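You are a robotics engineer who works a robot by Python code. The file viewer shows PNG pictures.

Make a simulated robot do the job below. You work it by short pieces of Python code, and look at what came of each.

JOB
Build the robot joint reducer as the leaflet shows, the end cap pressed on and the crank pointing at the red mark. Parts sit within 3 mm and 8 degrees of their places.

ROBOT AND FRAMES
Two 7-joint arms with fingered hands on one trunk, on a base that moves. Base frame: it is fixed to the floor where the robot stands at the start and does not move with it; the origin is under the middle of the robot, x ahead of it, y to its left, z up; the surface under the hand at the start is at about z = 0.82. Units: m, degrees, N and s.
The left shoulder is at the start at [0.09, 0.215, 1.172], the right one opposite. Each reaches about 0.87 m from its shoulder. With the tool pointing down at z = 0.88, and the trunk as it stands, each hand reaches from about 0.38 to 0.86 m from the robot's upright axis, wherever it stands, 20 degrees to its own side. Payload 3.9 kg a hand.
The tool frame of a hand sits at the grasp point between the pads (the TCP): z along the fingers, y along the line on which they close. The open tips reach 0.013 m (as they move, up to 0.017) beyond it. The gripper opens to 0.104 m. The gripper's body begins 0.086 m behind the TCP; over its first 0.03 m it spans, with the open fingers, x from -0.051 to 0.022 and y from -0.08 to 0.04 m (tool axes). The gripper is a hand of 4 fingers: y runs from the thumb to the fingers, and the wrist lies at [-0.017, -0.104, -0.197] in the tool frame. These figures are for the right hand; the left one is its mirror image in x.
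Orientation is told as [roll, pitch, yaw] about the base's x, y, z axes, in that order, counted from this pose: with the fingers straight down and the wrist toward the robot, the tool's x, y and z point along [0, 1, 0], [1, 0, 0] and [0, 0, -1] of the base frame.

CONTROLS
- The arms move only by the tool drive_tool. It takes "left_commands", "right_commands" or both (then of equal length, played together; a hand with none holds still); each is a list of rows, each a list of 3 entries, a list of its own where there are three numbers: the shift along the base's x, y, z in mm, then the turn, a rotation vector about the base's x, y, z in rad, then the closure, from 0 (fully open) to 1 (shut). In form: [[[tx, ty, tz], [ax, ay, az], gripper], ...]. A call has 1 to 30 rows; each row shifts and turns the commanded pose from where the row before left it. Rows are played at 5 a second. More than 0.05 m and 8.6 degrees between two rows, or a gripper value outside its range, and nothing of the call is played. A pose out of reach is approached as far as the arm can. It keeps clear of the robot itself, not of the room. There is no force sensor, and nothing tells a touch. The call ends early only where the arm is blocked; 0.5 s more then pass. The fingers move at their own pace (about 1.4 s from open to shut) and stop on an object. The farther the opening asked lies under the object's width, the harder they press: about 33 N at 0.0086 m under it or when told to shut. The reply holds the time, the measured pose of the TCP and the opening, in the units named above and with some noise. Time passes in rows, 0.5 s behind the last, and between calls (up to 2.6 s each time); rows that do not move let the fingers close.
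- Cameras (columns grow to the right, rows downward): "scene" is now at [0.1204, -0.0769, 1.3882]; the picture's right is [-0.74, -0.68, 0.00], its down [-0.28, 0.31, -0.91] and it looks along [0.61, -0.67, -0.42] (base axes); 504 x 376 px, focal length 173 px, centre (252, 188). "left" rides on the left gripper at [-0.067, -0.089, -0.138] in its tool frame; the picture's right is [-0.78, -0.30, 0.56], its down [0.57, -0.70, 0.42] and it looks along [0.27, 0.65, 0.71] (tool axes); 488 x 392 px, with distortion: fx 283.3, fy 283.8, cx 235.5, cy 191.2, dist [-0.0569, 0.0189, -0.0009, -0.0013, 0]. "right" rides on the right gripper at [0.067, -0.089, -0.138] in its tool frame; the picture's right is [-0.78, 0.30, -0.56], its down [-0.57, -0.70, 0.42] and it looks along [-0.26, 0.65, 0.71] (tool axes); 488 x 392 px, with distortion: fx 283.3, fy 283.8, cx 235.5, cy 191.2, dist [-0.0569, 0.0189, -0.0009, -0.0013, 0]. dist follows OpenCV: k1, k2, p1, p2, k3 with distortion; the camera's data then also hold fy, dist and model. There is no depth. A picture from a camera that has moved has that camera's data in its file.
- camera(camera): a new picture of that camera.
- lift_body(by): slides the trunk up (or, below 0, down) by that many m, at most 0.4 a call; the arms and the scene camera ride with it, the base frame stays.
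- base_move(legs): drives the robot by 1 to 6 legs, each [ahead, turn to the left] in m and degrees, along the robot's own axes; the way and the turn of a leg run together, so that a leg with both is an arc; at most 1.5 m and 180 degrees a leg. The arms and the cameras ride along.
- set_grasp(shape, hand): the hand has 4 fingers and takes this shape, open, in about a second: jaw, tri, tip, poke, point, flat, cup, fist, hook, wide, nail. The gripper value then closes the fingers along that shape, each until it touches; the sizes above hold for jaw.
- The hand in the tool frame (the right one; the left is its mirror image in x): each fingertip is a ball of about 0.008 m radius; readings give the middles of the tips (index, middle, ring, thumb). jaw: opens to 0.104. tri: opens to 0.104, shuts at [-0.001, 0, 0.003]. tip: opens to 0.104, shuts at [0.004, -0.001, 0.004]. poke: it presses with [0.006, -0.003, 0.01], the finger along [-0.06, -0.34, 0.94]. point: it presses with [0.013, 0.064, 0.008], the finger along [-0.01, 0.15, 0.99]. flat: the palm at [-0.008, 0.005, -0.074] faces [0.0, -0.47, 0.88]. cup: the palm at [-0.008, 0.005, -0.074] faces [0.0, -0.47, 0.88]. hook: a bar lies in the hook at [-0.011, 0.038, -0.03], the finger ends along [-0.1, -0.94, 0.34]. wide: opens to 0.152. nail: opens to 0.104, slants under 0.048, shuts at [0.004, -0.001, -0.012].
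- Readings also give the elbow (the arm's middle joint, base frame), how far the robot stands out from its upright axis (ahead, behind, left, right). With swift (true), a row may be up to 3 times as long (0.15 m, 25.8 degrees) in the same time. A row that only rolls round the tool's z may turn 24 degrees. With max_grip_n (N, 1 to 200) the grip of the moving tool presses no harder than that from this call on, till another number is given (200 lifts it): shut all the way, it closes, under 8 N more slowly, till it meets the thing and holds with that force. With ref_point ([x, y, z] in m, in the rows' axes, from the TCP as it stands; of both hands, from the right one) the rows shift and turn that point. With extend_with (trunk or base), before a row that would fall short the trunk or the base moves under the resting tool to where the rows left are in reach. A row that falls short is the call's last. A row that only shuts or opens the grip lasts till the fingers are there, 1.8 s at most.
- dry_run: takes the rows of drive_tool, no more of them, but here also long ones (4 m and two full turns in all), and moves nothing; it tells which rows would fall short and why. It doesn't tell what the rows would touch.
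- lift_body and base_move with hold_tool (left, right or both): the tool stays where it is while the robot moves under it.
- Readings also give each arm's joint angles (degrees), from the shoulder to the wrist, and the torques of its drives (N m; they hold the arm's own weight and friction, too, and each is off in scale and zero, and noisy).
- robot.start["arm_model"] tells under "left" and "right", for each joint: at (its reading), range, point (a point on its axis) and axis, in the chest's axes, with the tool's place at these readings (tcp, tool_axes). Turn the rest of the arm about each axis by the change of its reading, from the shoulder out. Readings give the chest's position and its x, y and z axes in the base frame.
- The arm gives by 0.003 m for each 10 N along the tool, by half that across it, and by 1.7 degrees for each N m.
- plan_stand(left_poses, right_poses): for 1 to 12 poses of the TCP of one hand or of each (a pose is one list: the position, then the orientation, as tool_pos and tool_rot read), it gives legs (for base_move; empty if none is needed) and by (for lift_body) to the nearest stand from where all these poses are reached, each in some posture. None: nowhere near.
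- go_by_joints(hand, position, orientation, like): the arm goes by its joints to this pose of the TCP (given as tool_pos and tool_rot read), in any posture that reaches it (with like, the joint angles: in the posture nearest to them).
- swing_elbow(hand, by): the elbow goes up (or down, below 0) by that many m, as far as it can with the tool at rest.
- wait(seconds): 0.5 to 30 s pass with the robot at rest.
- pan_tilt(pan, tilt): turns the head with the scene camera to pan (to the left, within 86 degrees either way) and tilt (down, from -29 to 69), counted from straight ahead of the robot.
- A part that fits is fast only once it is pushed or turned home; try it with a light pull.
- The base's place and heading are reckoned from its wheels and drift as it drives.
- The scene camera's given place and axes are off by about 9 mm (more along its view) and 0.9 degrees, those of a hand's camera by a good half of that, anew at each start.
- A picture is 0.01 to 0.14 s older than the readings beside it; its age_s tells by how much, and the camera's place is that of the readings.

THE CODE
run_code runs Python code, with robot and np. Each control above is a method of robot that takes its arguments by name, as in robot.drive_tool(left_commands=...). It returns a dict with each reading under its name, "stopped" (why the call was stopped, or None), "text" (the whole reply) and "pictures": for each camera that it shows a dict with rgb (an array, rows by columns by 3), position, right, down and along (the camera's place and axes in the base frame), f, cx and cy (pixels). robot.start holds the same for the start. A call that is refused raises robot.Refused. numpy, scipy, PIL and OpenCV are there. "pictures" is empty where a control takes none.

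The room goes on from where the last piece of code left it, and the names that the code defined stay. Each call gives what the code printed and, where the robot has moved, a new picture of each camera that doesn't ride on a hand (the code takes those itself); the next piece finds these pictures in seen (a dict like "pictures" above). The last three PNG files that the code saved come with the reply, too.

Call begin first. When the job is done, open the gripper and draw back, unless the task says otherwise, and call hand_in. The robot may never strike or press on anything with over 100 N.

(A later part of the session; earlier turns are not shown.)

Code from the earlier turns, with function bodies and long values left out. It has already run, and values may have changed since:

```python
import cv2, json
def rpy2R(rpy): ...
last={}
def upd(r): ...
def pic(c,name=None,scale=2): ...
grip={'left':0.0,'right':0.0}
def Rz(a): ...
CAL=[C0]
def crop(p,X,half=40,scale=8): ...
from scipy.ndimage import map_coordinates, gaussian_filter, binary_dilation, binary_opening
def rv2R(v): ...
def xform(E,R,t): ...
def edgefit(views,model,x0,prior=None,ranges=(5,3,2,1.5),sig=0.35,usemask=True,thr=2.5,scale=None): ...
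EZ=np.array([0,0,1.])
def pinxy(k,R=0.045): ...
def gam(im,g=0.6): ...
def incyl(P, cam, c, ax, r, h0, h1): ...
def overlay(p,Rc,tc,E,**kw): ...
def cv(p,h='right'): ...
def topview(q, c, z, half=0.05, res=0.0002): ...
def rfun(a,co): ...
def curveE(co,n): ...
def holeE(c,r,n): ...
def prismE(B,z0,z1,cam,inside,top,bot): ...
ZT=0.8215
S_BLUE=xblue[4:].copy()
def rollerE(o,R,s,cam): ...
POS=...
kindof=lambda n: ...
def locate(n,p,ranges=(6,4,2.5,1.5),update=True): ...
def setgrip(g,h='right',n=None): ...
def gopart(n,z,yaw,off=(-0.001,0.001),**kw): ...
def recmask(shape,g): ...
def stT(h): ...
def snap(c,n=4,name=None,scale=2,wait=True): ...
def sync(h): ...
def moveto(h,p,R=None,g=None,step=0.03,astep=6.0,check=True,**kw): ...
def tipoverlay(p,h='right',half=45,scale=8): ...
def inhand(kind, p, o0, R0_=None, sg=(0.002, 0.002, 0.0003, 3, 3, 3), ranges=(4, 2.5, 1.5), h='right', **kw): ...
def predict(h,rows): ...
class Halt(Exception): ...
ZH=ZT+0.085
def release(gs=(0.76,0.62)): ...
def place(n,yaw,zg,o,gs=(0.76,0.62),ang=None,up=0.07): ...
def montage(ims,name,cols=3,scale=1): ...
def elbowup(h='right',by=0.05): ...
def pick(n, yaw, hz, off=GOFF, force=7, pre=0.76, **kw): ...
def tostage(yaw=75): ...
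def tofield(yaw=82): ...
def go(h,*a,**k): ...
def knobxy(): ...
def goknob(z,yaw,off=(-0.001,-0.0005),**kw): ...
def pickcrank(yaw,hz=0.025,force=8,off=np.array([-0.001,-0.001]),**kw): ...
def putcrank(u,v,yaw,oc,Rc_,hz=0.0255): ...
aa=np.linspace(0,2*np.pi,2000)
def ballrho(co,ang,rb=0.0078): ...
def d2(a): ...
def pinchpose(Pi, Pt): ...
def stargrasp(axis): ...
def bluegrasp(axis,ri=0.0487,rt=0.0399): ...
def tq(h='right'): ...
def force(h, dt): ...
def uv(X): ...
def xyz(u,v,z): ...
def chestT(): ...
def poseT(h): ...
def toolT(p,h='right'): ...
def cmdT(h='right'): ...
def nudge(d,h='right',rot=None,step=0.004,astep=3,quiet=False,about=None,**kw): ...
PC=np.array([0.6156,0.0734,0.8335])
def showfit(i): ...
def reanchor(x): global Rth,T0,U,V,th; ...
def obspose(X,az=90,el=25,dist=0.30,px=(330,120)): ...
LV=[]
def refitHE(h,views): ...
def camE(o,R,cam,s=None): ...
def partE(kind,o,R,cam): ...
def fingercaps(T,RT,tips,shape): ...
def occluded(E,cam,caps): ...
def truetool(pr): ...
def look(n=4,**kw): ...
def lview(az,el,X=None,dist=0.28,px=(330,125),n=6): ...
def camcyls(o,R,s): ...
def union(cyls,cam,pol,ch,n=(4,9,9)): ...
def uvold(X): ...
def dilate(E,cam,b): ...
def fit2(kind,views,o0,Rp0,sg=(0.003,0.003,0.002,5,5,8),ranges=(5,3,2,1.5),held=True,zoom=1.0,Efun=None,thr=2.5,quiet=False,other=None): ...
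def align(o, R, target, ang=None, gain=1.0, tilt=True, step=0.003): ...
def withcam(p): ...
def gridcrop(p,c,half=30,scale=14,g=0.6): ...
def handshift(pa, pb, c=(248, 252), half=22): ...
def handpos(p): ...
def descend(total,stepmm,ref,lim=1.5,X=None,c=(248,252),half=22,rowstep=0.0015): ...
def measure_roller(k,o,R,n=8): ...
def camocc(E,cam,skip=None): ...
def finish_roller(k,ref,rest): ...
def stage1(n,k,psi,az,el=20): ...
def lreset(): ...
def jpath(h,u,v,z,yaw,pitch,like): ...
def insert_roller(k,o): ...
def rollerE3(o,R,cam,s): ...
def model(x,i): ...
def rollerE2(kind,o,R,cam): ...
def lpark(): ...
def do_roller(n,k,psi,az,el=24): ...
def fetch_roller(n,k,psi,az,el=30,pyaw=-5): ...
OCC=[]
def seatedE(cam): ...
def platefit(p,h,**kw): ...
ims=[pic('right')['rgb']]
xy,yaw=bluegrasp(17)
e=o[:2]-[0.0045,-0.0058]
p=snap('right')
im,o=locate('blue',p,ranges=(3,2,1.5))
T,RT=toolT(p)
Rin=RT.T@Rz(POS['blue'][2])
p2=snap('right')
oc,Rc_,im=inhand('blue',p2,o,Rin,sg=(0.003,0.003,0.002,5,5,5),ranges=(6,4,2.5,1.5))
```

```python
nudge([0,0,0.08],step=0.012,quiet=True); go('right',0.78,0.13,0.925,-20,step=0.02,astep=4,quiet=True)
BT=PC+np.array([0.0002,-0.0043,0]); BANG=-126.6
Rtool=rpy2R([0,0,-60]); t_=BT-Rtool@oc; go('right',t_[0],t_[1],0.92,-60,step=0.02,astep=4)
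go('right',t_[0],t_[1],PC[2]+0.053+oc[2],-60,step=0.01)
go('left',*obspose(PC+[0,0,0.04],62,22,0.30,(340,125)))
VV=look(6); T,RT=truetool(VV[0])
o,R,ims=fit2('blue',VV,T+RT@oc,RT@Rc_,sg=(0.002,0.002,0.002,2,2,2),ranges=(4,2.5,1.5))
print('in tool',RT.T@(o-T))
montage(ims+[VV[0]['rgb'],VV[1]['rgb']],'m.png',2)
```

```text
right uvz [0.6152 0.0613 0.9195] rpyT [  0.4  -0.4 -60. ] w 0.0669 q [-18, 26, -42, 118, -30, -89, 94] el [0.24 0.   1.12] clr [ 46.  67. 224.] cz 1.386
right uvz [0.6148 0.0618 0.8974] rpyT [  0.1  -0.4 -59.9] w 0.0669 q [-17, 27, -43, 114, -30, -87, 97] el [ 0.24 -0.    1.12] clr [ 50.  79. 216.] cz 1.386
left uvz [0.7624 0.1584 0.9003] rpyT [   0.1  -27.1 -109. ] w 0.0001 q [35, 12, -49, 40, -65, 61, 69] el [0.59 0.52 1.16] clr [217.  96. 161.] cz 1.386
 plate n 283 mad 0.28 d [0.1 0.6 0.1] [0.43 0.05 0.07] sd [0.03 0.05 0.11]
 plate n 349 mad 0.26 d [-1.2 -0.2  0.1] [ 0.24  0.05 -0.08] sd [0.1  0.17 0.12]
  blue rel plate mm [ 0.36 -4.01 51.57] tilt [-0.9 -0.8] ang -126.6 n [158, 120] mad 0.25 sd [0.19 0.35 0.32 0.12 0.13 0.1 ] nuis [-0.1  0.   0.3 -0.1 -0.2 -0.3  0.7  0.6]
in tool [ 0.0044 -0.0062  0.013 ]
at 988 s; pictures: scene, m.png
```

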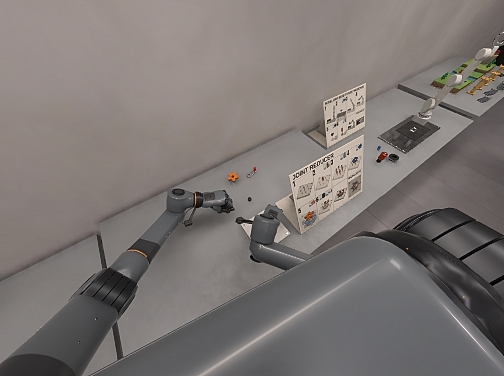

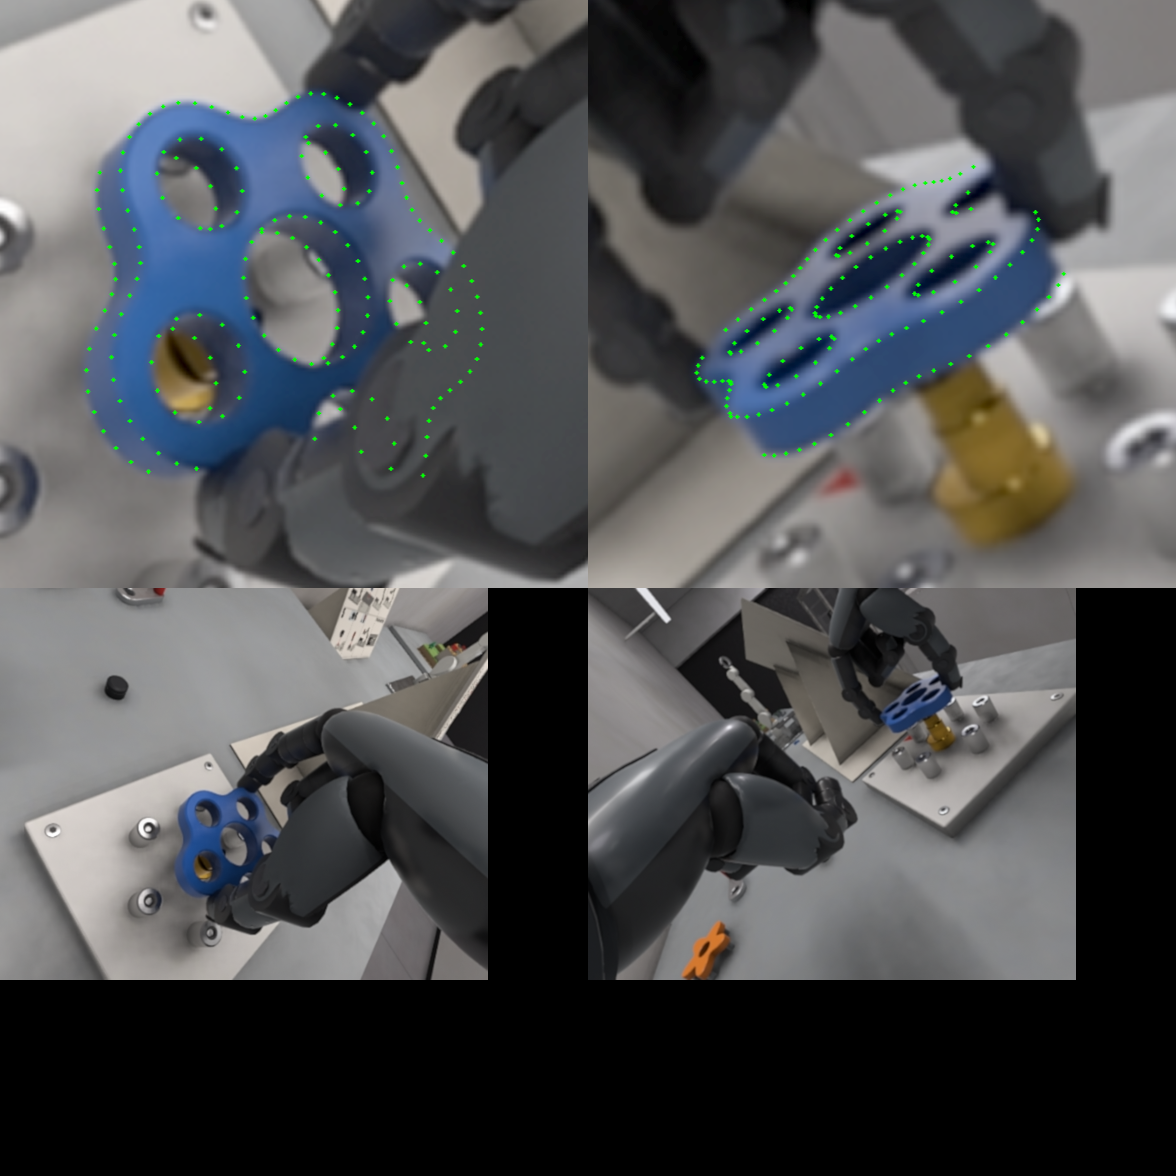

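```python
o,R=align(o,R,BT+[0,0,0.0515],ang=BANG)
nudge([0,0,-0.0255],step=0.003,quiet=True); o=o+[0,0,-0.0255]
HELD={}
def heldocc(E,cam):
    if not HELD: return np.zeros(len(E),bool)
    o_,r,h0,h1=HELD['c']; return incyl(E[:,:3],cam,o_,EZ,r,h0,h1)
OCC[:]=[heldocc]; HELD['c']=(o,0.042,-0.001,0.013)
VV=look(8)
def pinocc(E,cam): return incyl(E[:,:3],cam,PC,EZ,0.0045,0.036,0.049)|incyl(E[:,:3],cam,PC,EZ,0.008,o[2]-PC[2]+0.008,0.039)
o,R,ims=fit2('blue',VV,o,R,sg=(0.002,0.002,0.002,2,2,2),ranges=(3,2,1.5),other=pinocc)
montage(ims,'m.png',2)
```

```text
moved [-0.16 -0.29 -0.07] rot [-0.8  0.9 -0. ] tool rpy [ -1.2  -0.2 -60. ]
 plate n 147 mad 0.19 d [-0.2  0.1 -0.1] [0.39 0.19 0.06] sd [0.04 0.06 0.1 ]
 plate n 239 mad 0.23 d [-0.3  0.   0.1] [ 0.39 -0.09 -0.01] sd [0.1  0.19 0.13]
  blue rel plate mm [ 0.62 -4.4  27.85] tilt [-0.1 -0.4] ang -126.0 n [155, 122] mad 0.24 sd [0.19 0.36 0.33 0.12 0.14 0.1 ] nuis [-0.1  0.   0.4 -0.1 -0.1 -0.4  0.1  0.4]
at 991 s; pictures: scene, m.png
```

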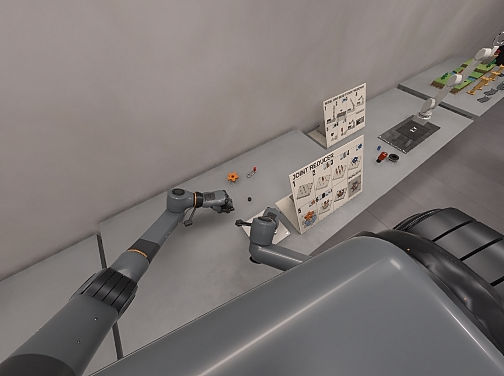

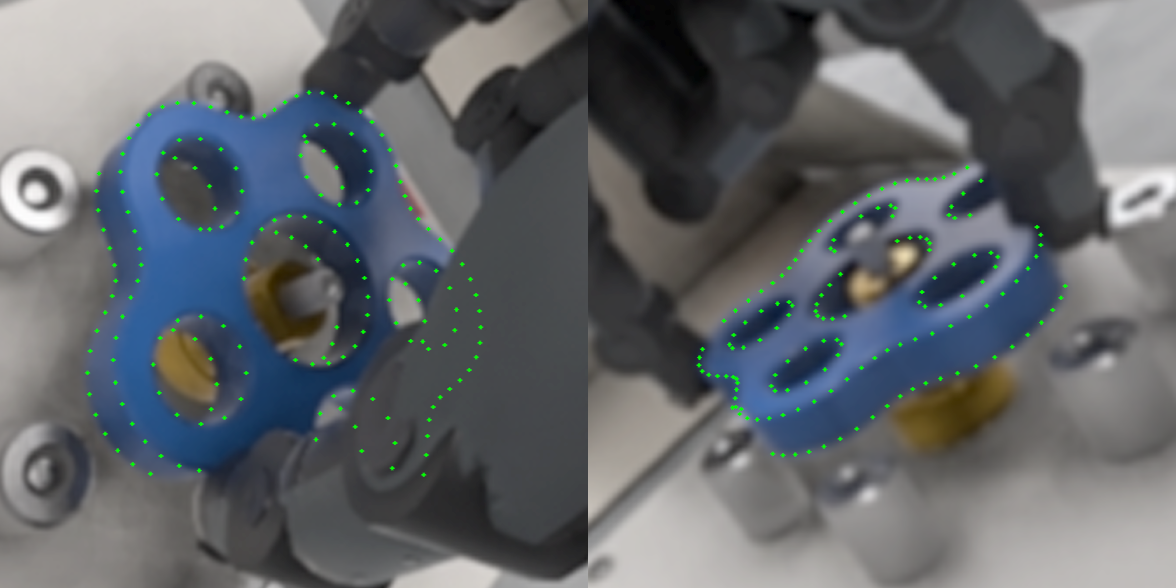

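```python
def inhand_now(kind,p,oc,Rc_):
    T,RT=truetool(p); o,R,ims=fit2(kind,[p],T+RT@oc,RT@Rc_,sg=(0.002,0.002,0.002,3,3,3),ranges=(3,2,1.5),quiet=True,other=pinocc)
    return RT.T@(o-T),RT.T@R,o,R,ims[0]
o,R=align(o,R,BT+[0,0,0.0255],ang=BANG,gain=0.8)
T,RT=truetool(VV[0]); p=snap('right'); handpos(p); oc0,Rc0,o,R,im=inhand_now('blue',p,oc,Rc_); print(((o-PC)*1000).round(1))
def watch(kind,total,stepmm,oc0,Rc0,X,lim=1.5,alim=2.5,rowstep=0.001):
    global o,R
    ims=[]; n=int(np.ceil(total/stepmm-1e-6)); t0=tq(); ok=True
    for i in range(n):
        nudge([0,0,-total/n/1000],step=rowstep,quiet=True); o=o+[0,0,-total/n/1000]
        if HELD: HELD['c']=(o,)+HELD['c'][1:]
        p=snap('right'); hp=handpos(p); oc1,Rc1,o,R,im=inhand_now(kind,p,oc0,Rc0)
        d=(oc1-oc0)*1000; a=np.degrees(cv2.Rodrigues(Rc1@Rc0.T)[0][:,0])
        print('hand',hp,'part',((o-PC)*1000).round(1),'slip',d.round(1),a.round(1),'F',force('right',tq()-t0).round(1),last['right_gripper_width'])
        l=snap('left',wait=False); ims.append(gam(crop(cv(l,'left'),X,66,3)[0],0.7))
        if np.linalg.norm(d)>lim or np.linalg.norm(a)>alim: print('SLIP, stop'); ok=False; break
    return ims+[cv2.resize(im,(396,396),interpolation=cv2.INTER_AREA)],ok
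ims,ok=watch('blue',11.5,3,oc0,Rc0,PC+[0,0,0.02]); montage(ims,'m.png',3,1.2)
```

```text
moved [-0.33  0.08 -1.88] rot [-0.3  0.1 -0.5] tool rpy [ -1.4  -0.4 -60.5]
[-0.2 -3.4 26.4]
hand [ -0.1 -11.7  35.8] part [ 0.1 -3.5 24.1] slip [-0.  -0.1 -0.2] [-0.  -0.4  0.1] F [-1.  -0.8  0.5] 0.0669
hand [ -0.3 -11.2  32.6] part [-0.9 -3.8 20.6] slip [-1.1  0.2  0. ] [-1.  -5.6 -0.6] F [-1.8 -0.1  1.8] 0.0669
SLIP, stop
at 996 s; pictures: scene, m.png
```

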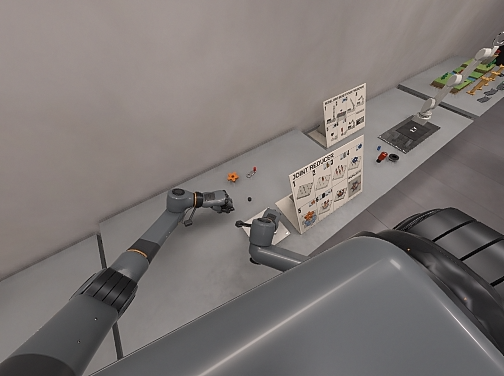

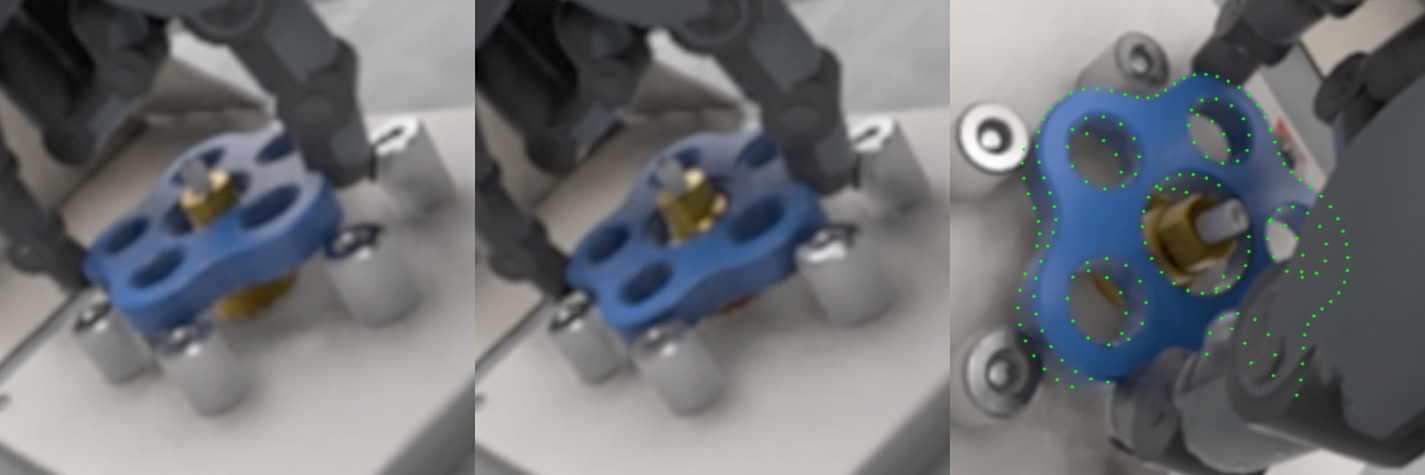

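```python
VT=look(8)
def blueE(o,R,s,cam):
    co=s[:4]; rc,Rh,rh,t=s[4:8]; hs=[(Rh*np.cos(a),Rh*np.sin(a)) for a in np.radians(np.arange(5)*72)]
    B=np.vstack([curveE(co,80),holeE((0,0),rc,24)]+[holeE(c,rh,12) for c in hs])
    def inside(P):
        r=np.hypot(P[:,0],P[:,1]); m=(r<rfun(np.arctan2(P[:,1],P[:,0]),co))&(r>rc)
        for c in hs: m&=np.hypot(P[:,0]-c[0],P[:,1]-c[1])>rh
        return m
    return xform(prismE(B,0,t,R.T@(cam-o),inside,(-1,6),(-1,4)),R,o)
o2,R2,ims=fit2('blue',VT,o,R,sg=(0.002,0.002,0.002,3,3,2),ranges=(3,2,1.5),other=lambda E,c:pinocc(E,c)|camocc(E,c))
def gaps(o,R,co=None):
    co=S_BLUE[:4] if co is None else co; O=np.c_[rfun(aa,co)*np.cos(aa),rfun(aa,co)*np.sin(aa),0*aa]@R.T+o-PC; out=[]
    for k in range(6):
        d=np.linalg.norm((O-pinxy(k))[:,:2],axis=1); i=d.argmin(); out.append((k,round((d[i]-0.008)*1000,1),round(O[i,2]*1000,1)))
    return out
print(gaps(o2,R2)); print('nominal',gaps(BT,Rz(BANG)))
montage(ims+[gam(topview(withcam(VT[0]),PC,PC[2]+0.0225,half=0.0588,res=0.0002),0.7)],'m.png',3)
```

```text
plate n 148 mad 0.19 d [0.1 0.  0.2] [0.33 0.11 0.08] sd [0.03 0.06 0.1 ]
 plate n 196 mad 0.21 d [-0.3  0.3  0. ] [ 0.39 -0.1  -0.12] sd [0.11 0.22 0.14]
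  blue rel plate mm [-0.78 -4.17 20.03] tilt [4.4 3.1] ang -125.9 n [121, 124] mad 0.22 sd [0.19 0.36 0.33 0.13 0.15 0.11] nuis [-0.1  0.   0.3 -0.1 -0.2 -0.4 -0.   0.3]
[(0, np.float64(0.5), np.float64(21.5)), (1, np.float64(1.3), np.float64(18.7)), (2, np.float64(0.9), np.float64(16.3)), (3, np.float64(0.3), np.float64(17.8)), (4, np.float64(-0.3), np.float64(21.5)), (5, np.float64(-0.3), np.float64(23.4))]
nominal [(0, np.float64(0.5), np.float64(0.0)), (1, np.float64(0.4), np.float64(0.0)), (2, np.float64(0.3), np.float64(0.0)), (3, np.float64(0.3), np.float64(0.0)), (4, np.float64(0.3), np.float64(0.0)), (5, np.float64(0.4), np.float64(0.0))]
at 996 s; pictures: scene, m.png
```

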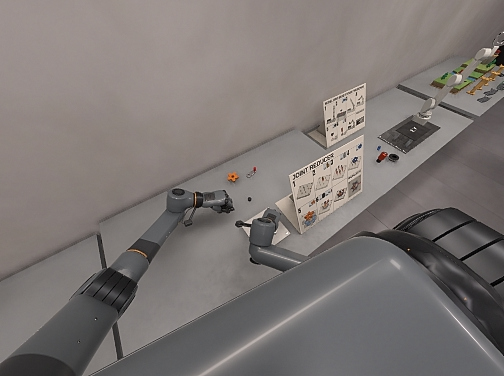

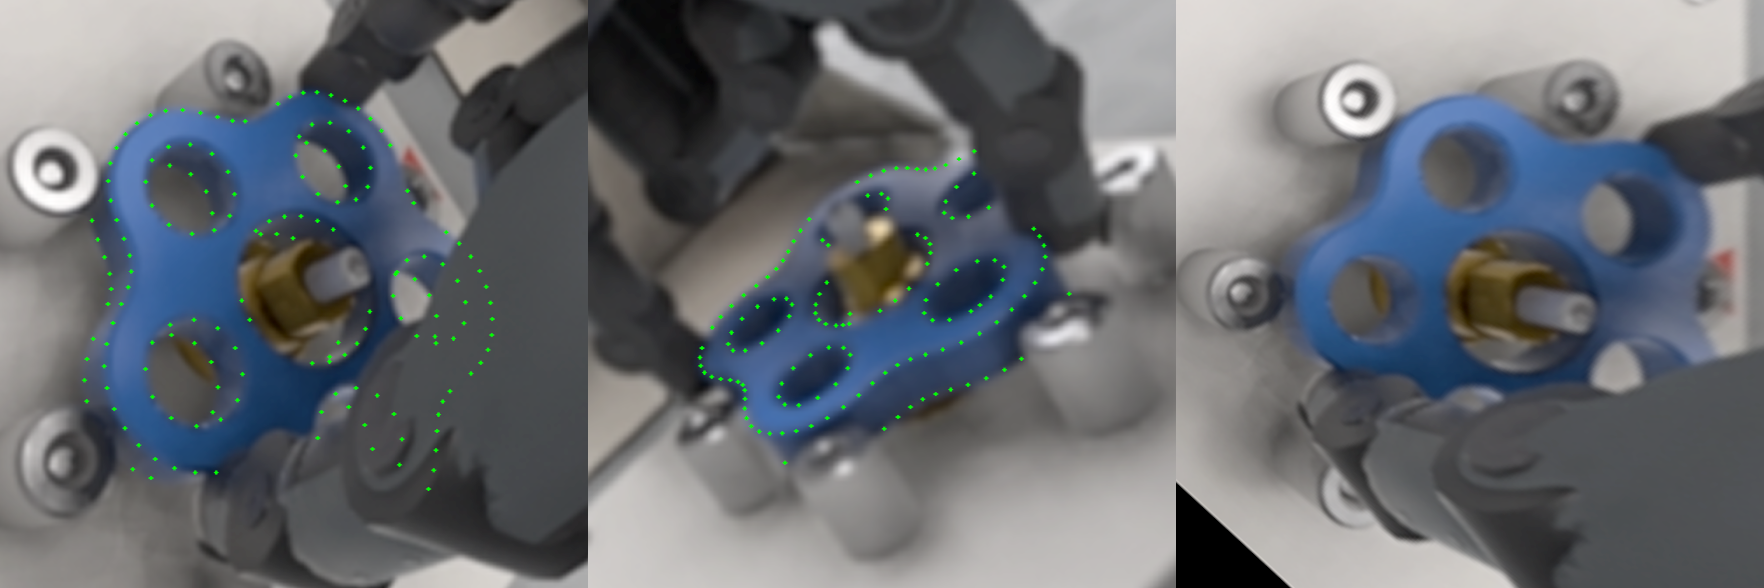

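```python
def blue_measure(o,R,n=8):
    HELD['c']=(o,0.042,-0.001,0.013); V=look(n)
    o,R,ims=fit2('blue',V,o,R,sg=(0.002,0.002,0.002,3,3,2),ranges=(3,2,1.5),other=lambda E,c:pinocc(E,c)|camocc(E,c))
    print('   gaps',[(k,float(a),float(b)) for k,a,b in gaps(o,R)]); return o,R,V,ims
nudge([0.0009,0.0001,0.001],rot=[0,0,-0.5],about=o2,step=0.0005,quiet=True); o=o2+[0.0009,0.0001,0.001]
o,R,V,ims=blue_measure(o,R2)
```

```text
plate n 152 mad 0.21 d [-0.4  0.7 -0.1] [0.45 0.14 0.02] sd [0.03 0.06 0.1 ]
 plate n 190 mad 0.21 d [-0.3  0.2 -0. ] [ 0.34 -0.04 -0.1 ] sd [0.11 0.22 0.14]
  blue rel plate mm [-0.47 -4.03 20.92] tilt [3.5 2.2] ang -126.5 n [121, 122] mad 0.21 sd [0.19 0.37 0.34 0.13 0.16 0.11] nuis [-0.1  0.   0.4 -0.1 -0.2 -0.4  0.3  0.3]
   gaps [(0, 0.5, 21.9), (1, 1.1, 19.7), (2, 0.6, 18.1), (3, 0.1, 19.3), (4, -0.3, 22.2), (5, -0.2, 23.5)]
at 997 s; pictures: scene
```

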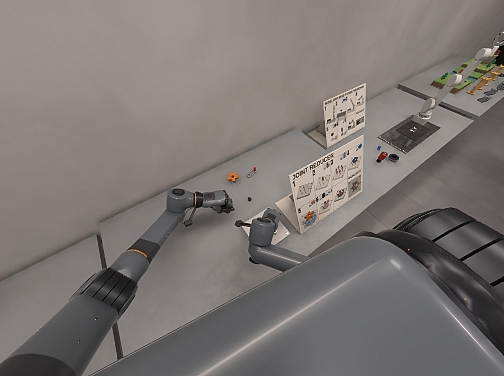

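```python
nudge([0.001,-0.0001,0.0],step=0.0005,quiet=True); o=o+[0.0008,0,0]
o,R,V,ims=blue_measure(o,R); montage(ims,'m.png')
```

```text
plate n 148 mad 0.22 d [0.9 0.1 0.3] [ 0.42  0.05 -0.01] sd [0.03 0.06 0.11]
 plate n 197 mad 0.21 d [-0.4 -0.  -0.1] [ 0.33 -0.02 -0.08] sd [0.11 0.2  0.14]
  blue rel plate mm [ 1.4  -4.05 20.27] tilt [1.9 1.2] ang -127.4 n [122, 118] mad 0.21 sd [0.19 0.37 0.34 0.13 0.16 0.11] nuis [-0.1  0.1  0.3 -0.1 -0.2 -0.3 -0.2  0.3]
   gaps [(0, 0.7, 21.1), (1, -0.5, 19.7), (2, -0.3, 18.7), (3, 0.1, 19.4), (4, 0.7, 21.0), (5, 1.3, 21.7)]
at 999 s; pictures: scene, m.png
```

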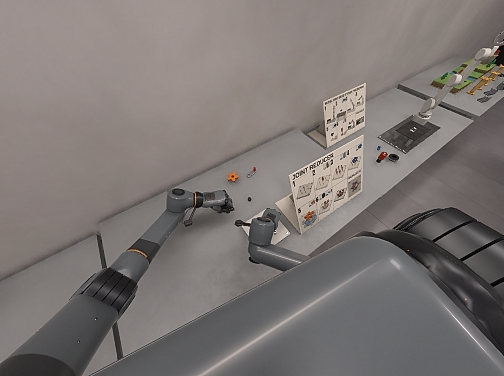

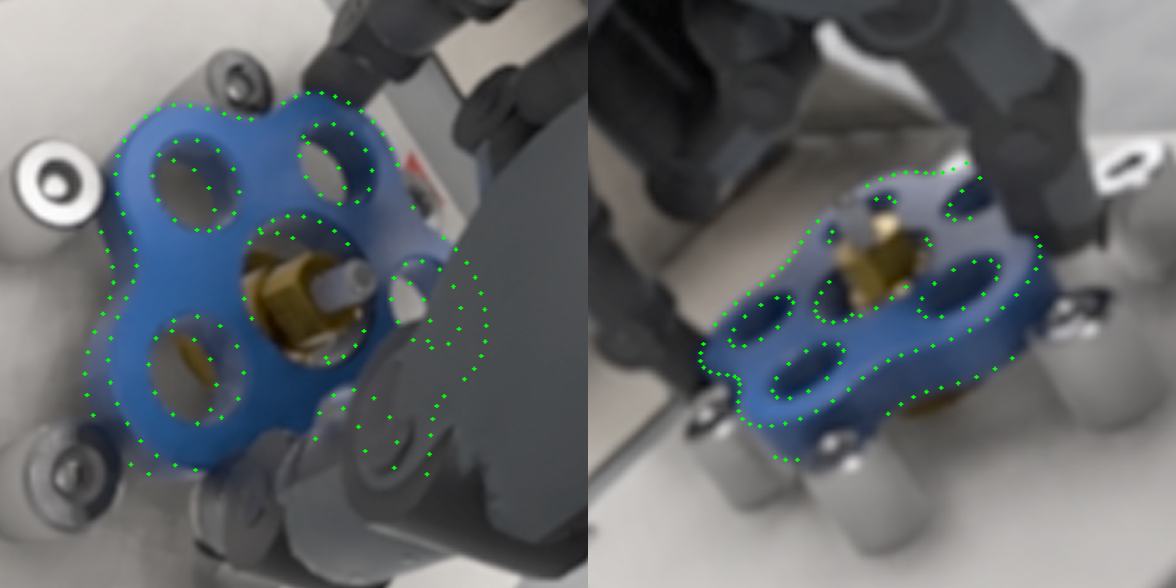

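```python
o,R=align(o,R,o+[0,0,-0.003],gain=1.0,step=0.001)
nudge([-0.0007,0,-0.002],step=0.001,quiet=True); o=o+[-0.0007,0,-0.002]
o,R,V,ims=blue_measure(o,R); montage(ims,'m.png')
```

```text
moved [ 0.  0. -3.] rot [ 1.2 -1.9  0. ] tool rpy [  0.8  -0.3 -61. ]
 plate n 145 mad 0.21 d [-0.1  0.2  0.2] [ 0.36 -0.01  0.04] sd [0.04 0.06 0.1 ]
 plate n 149 mad 0.14 d [-0.4 -0.1 -0.2] [ 0.33  0.   -0.11] sd [0.12 0.24 0.15]
  blue rel plate mm [ 0.73 -4.09 15.36] tilt [-1.6 -0.5] ang -127.5 n [115, 105] mad 0.23 sd [0.19 0.36 0.34 0.14 0.17 0.11] nuis [-0.1  0.1  0.2 -0.1 -0.2 -0.2 -0.2  0.4]
   gaps [(0, 0.6, 15.1), (1, 0.2, 16.0), (2, 0.1, 16.4), (3, 0.1, 15.7), (4, 0.2, 14.6), (5, 0.6, 14.3)]
at 1001 s; pictures: scene, m.png
```

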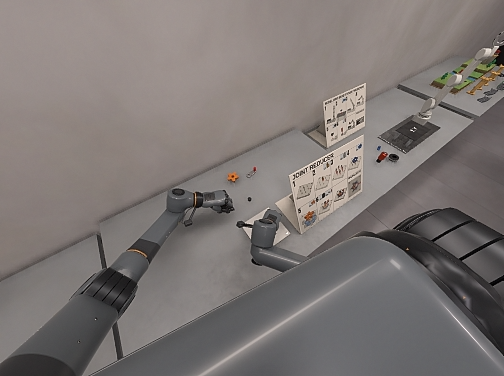

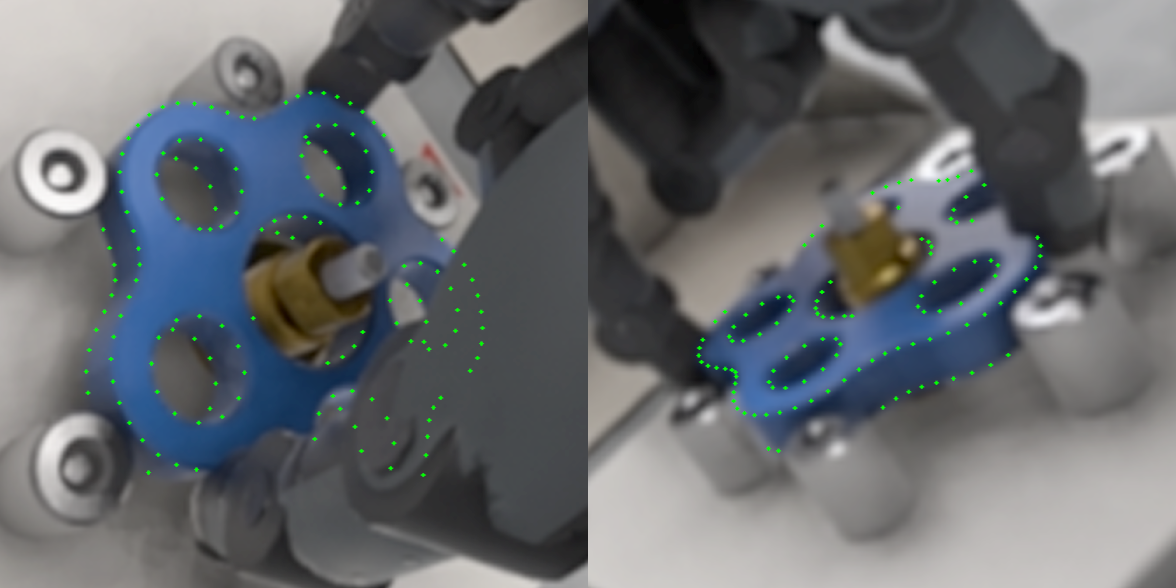

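```python
o,R=align(o,R,np.r_[BT[0]+0.0002,o[1],o[2]],gain=0.6,step=0.001)
p=snap('right'); handpos(p); T,RT=truetool(p); oc0,Rc0,o,R,im=inhand_now('blue',p,RT.T@(o-T),RT.T@R); print(((o-PC)*1000).round(1))
ims,ok=watch('blue',7.5,2.5,oc0,Rc0,PC+[0,0,0.015]); montage(ims,'m.png',4,1.0)
```

```text
moved [-0.2  0.   0. ] rot [-0.3  0.9  0. ] tool rpy [ -0.1  -0.1 -61. ]
[ 1.  -4.  16.3]
hand [ -0.  -11.8  25.1] part [ 0.3 -3.8 13.1] slip [-0.1  0.   0. ] [-0.   0.2  0. ] F [-1.6 -0.7  1.5] 0.067
hand [  0.7 -11.9  23.1] part [ 0.7 -4.1 11. ] slip [-0.5  0.1  0.1] [-0.2 -1.3 -0. ] F [-2.  -0.5  1.4] 0.067
hand [  0.7 -11.7  20.9] part [ 0.7 -3.7  9. ] slip [-0.4 -0.  -0.1] [-0.1 -0.9 -0.1] F [-1.5 -0.2  0.5] 0.067
at 1007 s; pictures: scene, m.png
```

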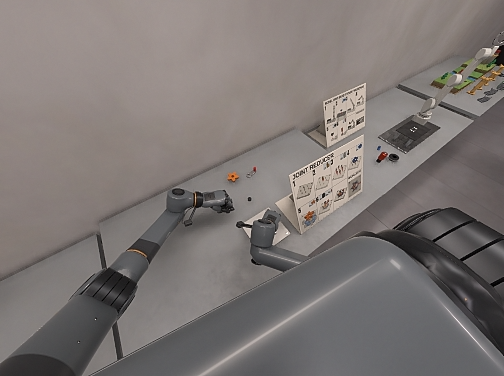

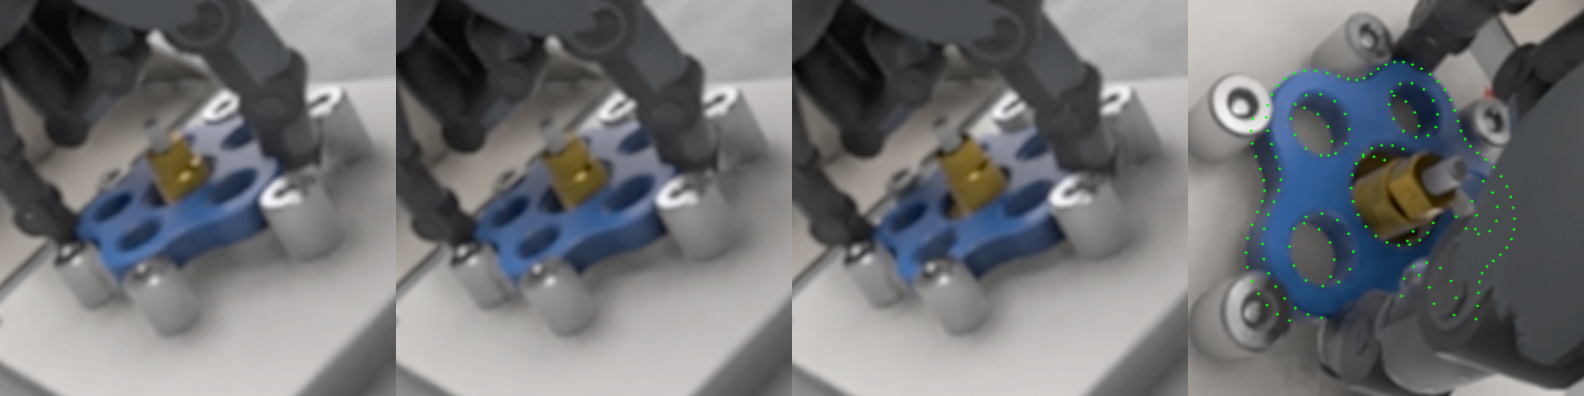

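```python
ims,ok=watch('blue',6.6,2.2,oc0,Rc0,PC+[0,0,0.012],alim=3); montage(ims,'m.png',4,1.0)
```

```text
hand [  0.3 -11.3  18.4] part [ 0.3 -3.2  6.4] slip [-0.3 -0.1  0. ] [-0.2  0.2  0. ] F [ 0.  -0.3  1.7] 0.067
hand [  0.6 -11.9  16. ] part [ 0.6 -4.   4. ] slip [-0.4 -0.1  0. ] [-0.3 -0.4 -0. ] F [-0.2  0.8 -0.1] 0.067
hand [ -0.4 -11.2  15.4] part [ 0.1 -3.6  4. ] slip [-0.1  0.5 -0.6] [ 0.3 -0.4  0.8] F [-1.8 -0.3  5.3] 0.0623
at 1011 s; pictures: scene, m.png
```

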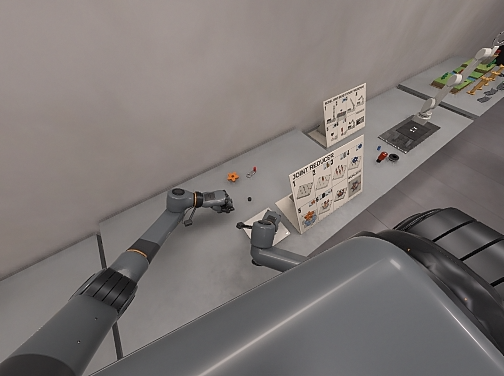

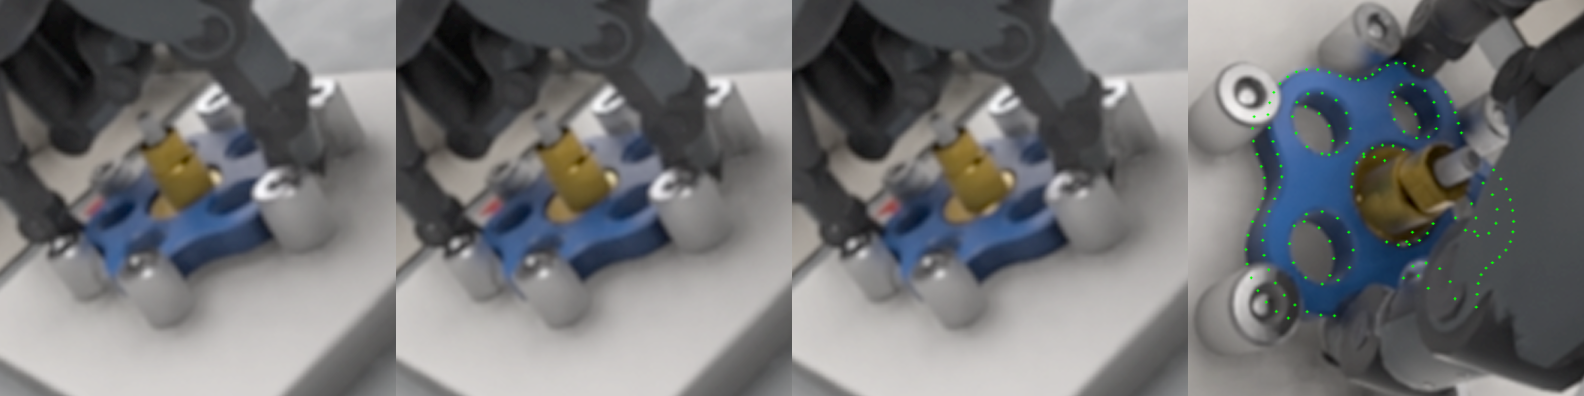

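```python
nudge([0,0,0.0015],step=0.001,quiet=True); setgrip(0.2); upd(robot.wait(seconds=0.8)); print((np.array(last['right_fingertips'])*1000).round(1).tolist())
nudge([0,0,0.02],step=0.003,quiet=True); nudge([0,0,0.03],step=0.008,quiet=True)
o,R,V,ims=blue_measure(BT+[0,0,0.002],Rz(-127))
montage(ims+[V[0]['rgb'],V[1]['rgb']],'m.png',2)
```

```text
[[11.6, 48.1, 4.0], [-11.3, -4.0, -46.3], [-29.8, -7.0, -54.4], [-0.9, -49.1, 3.2]]
 plate n 244 mad 0.19 d [-0.   0.6 -0.3] [ 0.44 -0.05 -0.05] sd [0.03 0.05 0.1 ]
 plate n 220 mad 0.23 d [-0.6  0.7 -0.4] [ 0.27  0.05 -0.11] sd [0.11 0.21 0.14]
  blue rel plate mm [ 0.47 -4.65  2.71] tilt [-0.2 -0.1] ang -127.3 n [135, 85] mad 0.17 sd [0.19 0.35 0.35 0.16 0.15 0.11] nuis [-0.1  0.   0.2 -0.1 -0.1 -0.2  0.   0.4]
   gaps [(0, 0.1, 2.7), (1, 0.4, 2.8), (2, 0.7, 2.9), (3, 0.7, 2.8), (4, 0.5, 2.6), (5, 0.4, 2.6)]
at 1018 s; pictures: scene, m.png
```

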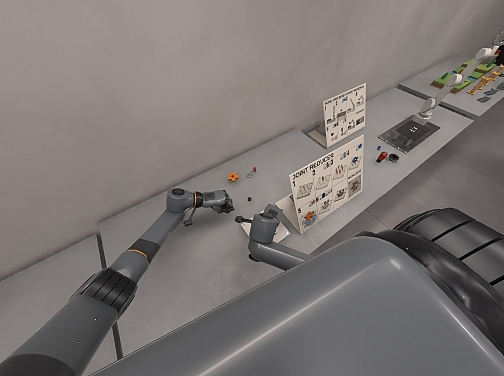

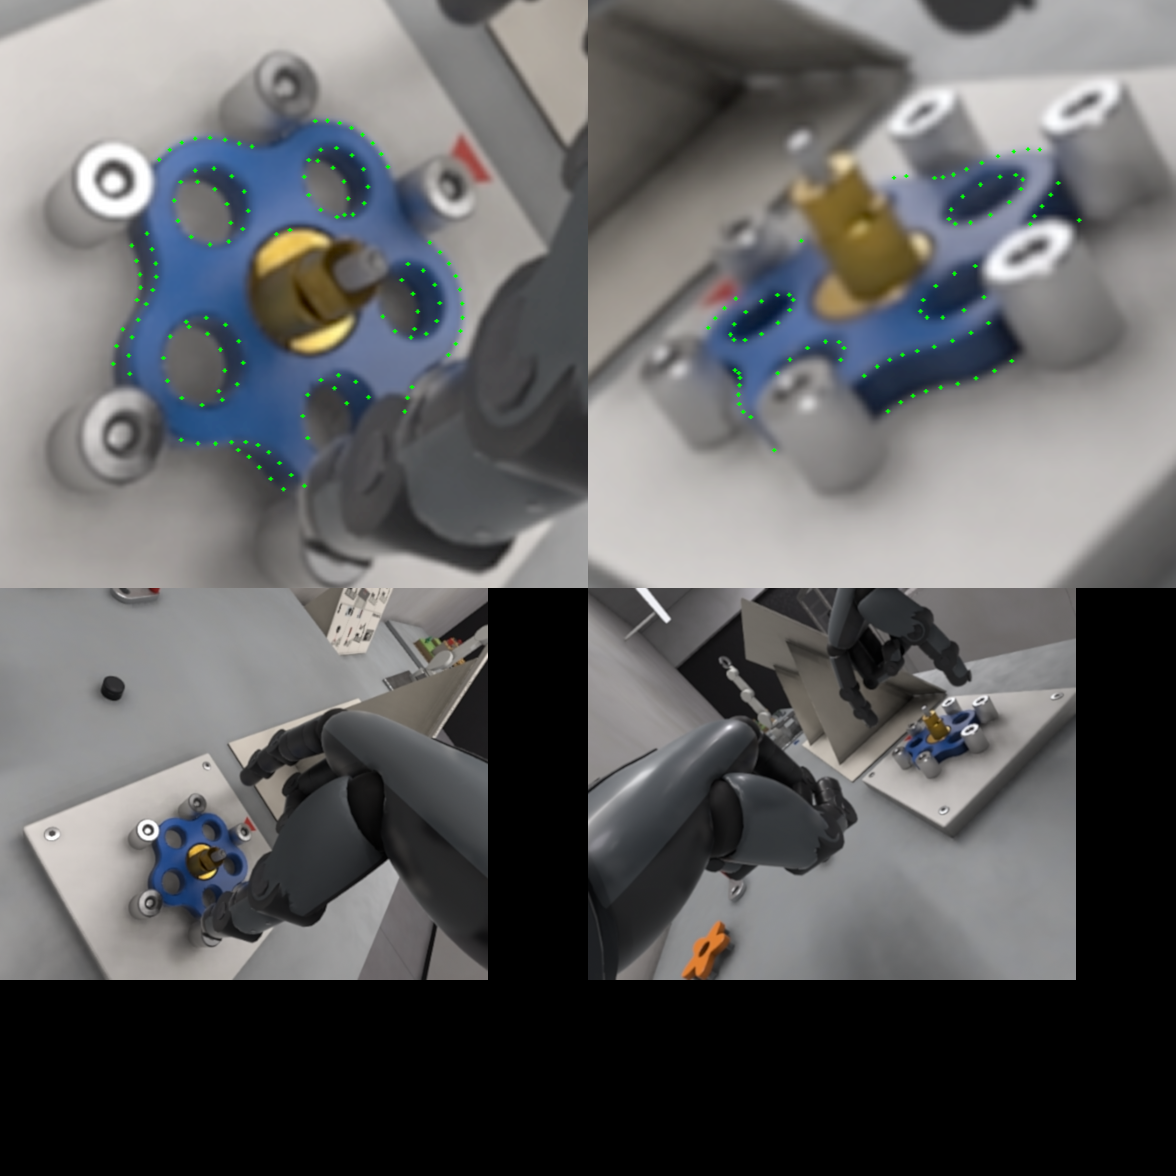

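```python
def model(x,i):
    p=VV[i]; s=S_BLUE.copy(); s[7]=x[6]; s[0]+=x[7]; s[4]+=x[8]; s[6]+=x[8]
    E=blueE(PC+x[:3],rv2R(np.radians([x[3],x[4],0]))@Rz(x[5]),s,p['tc']); T,RT=truetool(VV[0]); E[occluded(E,p['tc'],fingercaps(T,RT,VV[0]['tips'],'tip')),10]=-1
    return p['Rc'],p['tc'],E
X0=np.r_[0.0006,-0.0044,0.027,0,0,-126,0.010,0,0]; S=np.r_[[0.002]*3,2,2,2,0.002,0.0005,0.0005]
x,info=edgefit(VV,model,X0,lambda x:(x-X0)/S,ranges=(3,2,1.5),scale=S,usemask=False); print(x,info['mad'])
ims=[gam(overlay(VV[1],*model(x,1),half=50,scale=6),0.7)]
go('right',0.64,0.06,0.96,-35,quiet=True)
L1=lview(62,10,PC+[0,0,0.008],0.27,(335,150),n=8); stT('left')
L2=lview(120,10,PC+[0,0,0.008],0.27,(335,150),n=8); stT('left')
def ringE(z): return np.vstack([np.c_[xform(np.c_[curveE(S_BLUE[:4],60),np.zeros((60,2))],Rz(-127.3),PC+[0.0005,-0.0046,z])]])
for L in (L1,L2): ims.append(gam(overlay(L,L['Rc'],L['tc'],ringE(0.0005),X=PC+[0,0.01,0.008],half=50,scale=6),0.7))
montage(ims,'m.png',3,0.95)
```

```text
[   0.0004   -0.005     0.0267   -0.079     0.3319 -126.0755    0.0101    0.        0.0002] 0.24755257188585675
NOT MOVED: left hand would fall short: row 2, 3 (row 2: the arm is stretched; short by 0.01 m and 2.0 degrees; the last pose is in reach with the trunk moved by -0.15 m; with extend_with the robot looks for a place from which the rows are in reach)
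left fingertips at the last pose, as now bent (base frame): [[0.755, -0.14, 0.883], [0.769, -0.152, 0.881], [0.787, -0.162, 0.884], [0.717, -0.159, 0.87]]
left uvz [0.7627 0.1586 0.9001] rpyT [   0.  -27. -109.] w 0.0001 q [35, 12, -49, 40, -65, 61, 69] el [0.59 0.52 1.16] clr [217.  96. 161.] cz 1.387
Traceback (most recent call last):
  File "code117", line 10, in <module>
    L1=lview(62,10,PC+[0,0,0.008],0.27,(335,150),n=8); stT('left')
  File "code79", line 3, in lview
    o_=obspose(PC+[0,0,0.05] if X is None else X,az,el,dist,px); go('left',*o_,quiet=True); p=snap('left',n)
                                                                 ~~^^^^^^^^^^^^^^^^^^^^^^^
  File "code53", line 4, in go
    r=_go(h,*a,**k); pm,_=pose(h); p,R=CMD[h]
  File "code50", line 17, in go
    if r is None or r['stopped']: stT(h); raise Halt('move refused or stopped')
                                          ^^^^^^^^^^^^^^^^^^^^^^^^^^^^^^^^^^^^^
Halt: move refused or stopped
at 1019 s; pictures: scene
```

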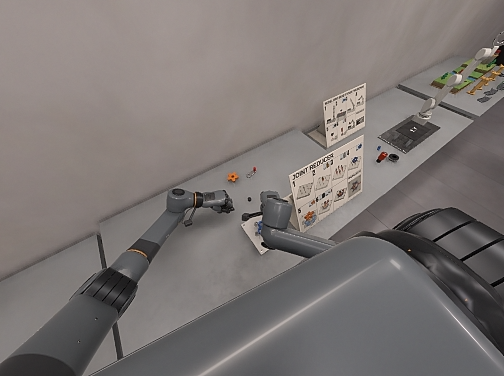

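```python
_go2=go
def go(h,u,v,z,*a,**k):
    if h=='left' and z<0.868: raise Halt('left hand too low')
    return _go2(h,u,v,z,*a,**k)
def ecc(a,b):
    W=np.eye(2,3,dtype=np.float32); cc,W=cv2.findTransformECC(a.astype(np.float32),b.astype(np.float32),W,cv2.MOTION_TRANSLATION,(3,100,1e-6),None,1); return W[:,2].round(2),round(cc,3)
for p,h in [(CAL[3],'right'),(CAL[4],'right'),(CAL[5],'right'),(CAL[1],'right'),(LV[0],'left')]:
    f=p['rgb'].astype(float); rg=f[...,0]-f[...,1]; yy,xx=np.unravel_index(gaussian_filter(rg*(np.abs(f[...,1]-f[...,2])<12),2).argmax(),rg.shape)
    w=f[yy-7:yy+8,xx-6:xx+5]; Y=w@[0.299,0.587,0.114]
    print(h,(xx,yy),'chroma vs luma',ecc(-Y,w[...,0]-w[...,1]))
for p,h,c in [(LV[0],'left',(340,150)),(LV[1],'left',(380,180)),(LV[3],'left',(340,140)),(CAL[8],'right',(160,230)),(CAL[0],'right',(130,250))]:
    w=p['rgb'].astype(float)[c[1]-35:c[1]+35,c[0]-35:c[0]+35]; print(h,'R vs G',ecc(w[...,1],w[...,0]),'B vs G',ecc(w[...,1],w[...,2]))
```

```text
right (np.int64(196), np.int64(283)) chroma vs luma (array([-0.1 ,  0.09], dtype=float32), 0.946)
right (np.int64(207), np.int64(296)) chroma vs luma (array([-0.3 , -0.21], dtype=float32), 0.974)
right (np.int64(225), np.int64(270)) chroma vs luma (array([-0.09, -0.04], dtype=float32), 0.975)
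right (np.int64(228), np.int64(259)) chroma vs luma (array([-0.39,  0.08], dtype=float32), 0.969)
Traceback (most recent call last):
  File "code118", line 11, in <module>
    print(h,(xx,yy),'chroma vs luma',ecc(-Y,w[...,0]-w[...,1]))
                                     ~~~^^^^^^^^^^^^^^^^^^^^^^
  File "code118", line 7, in ecc
    W=np.eye(2,3,dtype=np.float32); cc,W=cv2.findTransformECC(a.astype(np.float32),b.astype(np.float32),W,cv2.MOTION_TRANSLATION,(3,100,1e-6),None,1); return W[:,2].round(2),round(cc,3)
                                         ~~~~~~~~~~~~~~~~~~~~^^^^^^^^^^^^^^^^^^^^^^^^^^^^^^^^^^^^^^^^^^^^^^^^^^^^^^^^^^^^^^^^^^^^^^^^^^^^^^^^^^^^^^^^
cv2.error: OpenCV(4.12.0) /io/opencv/modules/video/src/ecc.cpp:574: error: (-7:Iterations do not converge) NaN encountered. in function 'findTransformECC'
at 1019 s; pictures: none, as the robot has not moved
```

```python
DISC=(PC+np.array([0.0005,-0.0046,0.0027]),-127.3); HELD.clear()
def discocc(E,cam): return incyl(E[:,:3],cam,DISC[0],EZ,0.040,-0.003,0.0095)&(E[:,2]<PC[2]+0.0125)
OCC[:]=[heldocc,discocc]
lpark(); go('right',0.72,0.12,0.95,-15,quiet=True)
setgrip(0.0); setgrip(0.45); upd(robot.wait(seconds=0.5)); print((np.array(last['right_fingertips'])*1000).round(1).tolist())
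POS['star'][:2]+=[0.001,0.0005]
xy,yaw=stargrasp(0); go('right',0.85,0.08,0.94,yaw,quiet=True); go('right',*xy,ZH,yaw,minclr=30)
p=snap('right'); im,o=locate('star',p); ims=[im]
xy,yaw=stargrasp(0); go('right',*xy,ZT+0.04,yaw,step=0.015,minclr=25)
p=snap('right'); im,o=locate('star',p)
xy,yaw=stargrasp(0); go('right',*xy,ZT+0.017,yaw,step=0.005,minclr=25)
p=snap('right'); im,o=locate('star',p); ims+=[im]; print(p['tips']*1000)
montage(ims,'m.png',2,1.3)
```

```text
[[10.0, 36.5, 4.1], [-11.3, -4.0, -46.3], [-29.8, -7.0, -54.4], [0.0, -36.8, 2.8]]
Traceback (most recent call last):
  File "code119", line 8, in <module>
    xy,yaw=stargrasp(0); go('right',0.85,0.08,0.94,yaw,quiet=True); go('right',*xy,ZH,yaw,minclr=30)
                                                                    ~~^^^^^^^^^^^^^^^^^^^^^^^^^^^^^^
  File "code118", line 5, in go
    return _go2(h,u,v,z,*a,**k)
  File "code53", line 4, in go
    r=_go(h,*a,**k); pm,_=pose(h); p,R=CMD[h]
  File "code50", line 15, in go
    if m[0]<minclr: raise Halt(f'predicted clearance {m} {q}')
                    ^^^^^^^^^^^^^^^^^^^^^^^^^^^^^^^^^^^^^^^^^^
Halt: predicted clearance [ 23. 142. 237.] [ 37.4836  24.103  -45.1529  58.3382  19.7042 -44.6057  43.1541]
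at 1032 s; pictures: scene
```

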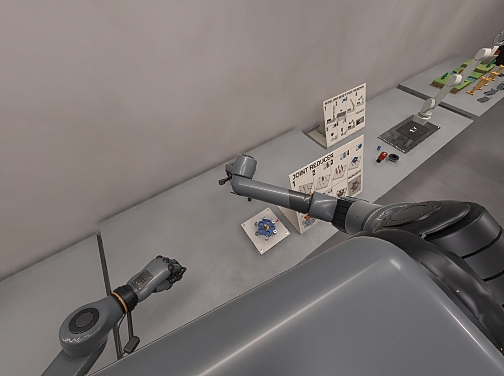

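```python
elbowup(by=-0.1)
xy,yaw=stargrasp(0); go('right',*xy,ZH,yaw,minclr=30)
p=snap('right'); im,o=locate('star',p); ims=[im]
xy,yaw=stargrasp(0); go('right',*xy,ZT+0.04,yaw,step=0.015,minclr=25)
p=snap('right'); im,o=locate('star',p)
xy,yaw=stargrasp(0); go('right',*xy,ZT+0.017,yaw,step=0.005,minclr=25)
p=snap('right'); im,o=locate('star',p); ims+=[im]; print(p['tips']*1000)
montage(ims,'m.png',2,1.3)
```

```text
right uvz [0.8509 0.0811 0.9426] rpyT [ 0.1 -0.1 -9.6] w 0.0565 q [11, 10, -23, 91, -3, -64, 30] el [0.4  0.04 1.11] clr [ 90.  81. 227.] cz 1.386
right uvz [0.9556 0.0279 0.9066] rpyT [ 0.1 -0.1 -9.6] w 0.0565 q [34, 12, -23, 55, 8, -47, 28] el [0.51 0.04 1.17] clr [ 50. 102. 236.] cz 1.385
star at [  0.9529   0.0414 -54.3157] moved [-1.7  1.4 -0.4] n 149 mad 0.22 in tool [12.2 -5.1 84.6]
right uvz [0.9534 0.0277 0.8611] rpyT [ 0.1 -0.1 -9.6] w 0.0565 q [36, 12, -30, 43, 10, -38, 32] el [0.52 0.04 1.17] clr [ 49. 104. 190.] cz 1.386
star at [  0.9541   0.0407 -54.3724] moved [ 1.3 -0.6 -0.1] n 154 mad 0.36 in tool [12.5 -2.1 40.3]
right uvz [0.9547 0.028  0.838 ] rpyT [  0.   -0.1 -10. ] w 0.0565 q [40, 9, -31, 32, 10, -31, 33] el [0.54 0.06 1.18] clr [ 58. 104. 167.] cz 1.386
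star at [  0.9529   0.0397 -54.3717] moved [-1.2 -1.1  0. ] n 149 mad 0.49 in tool [12.5 -3.4 16.4]
[[ 10.   36.5   4.1]
 [-11.3  -4.  -46.3]
 [-29.8  -7.  -54.4]
 [  0.  -36.8   2.8]]
at 1039 s; pictures: scene, m.png
```

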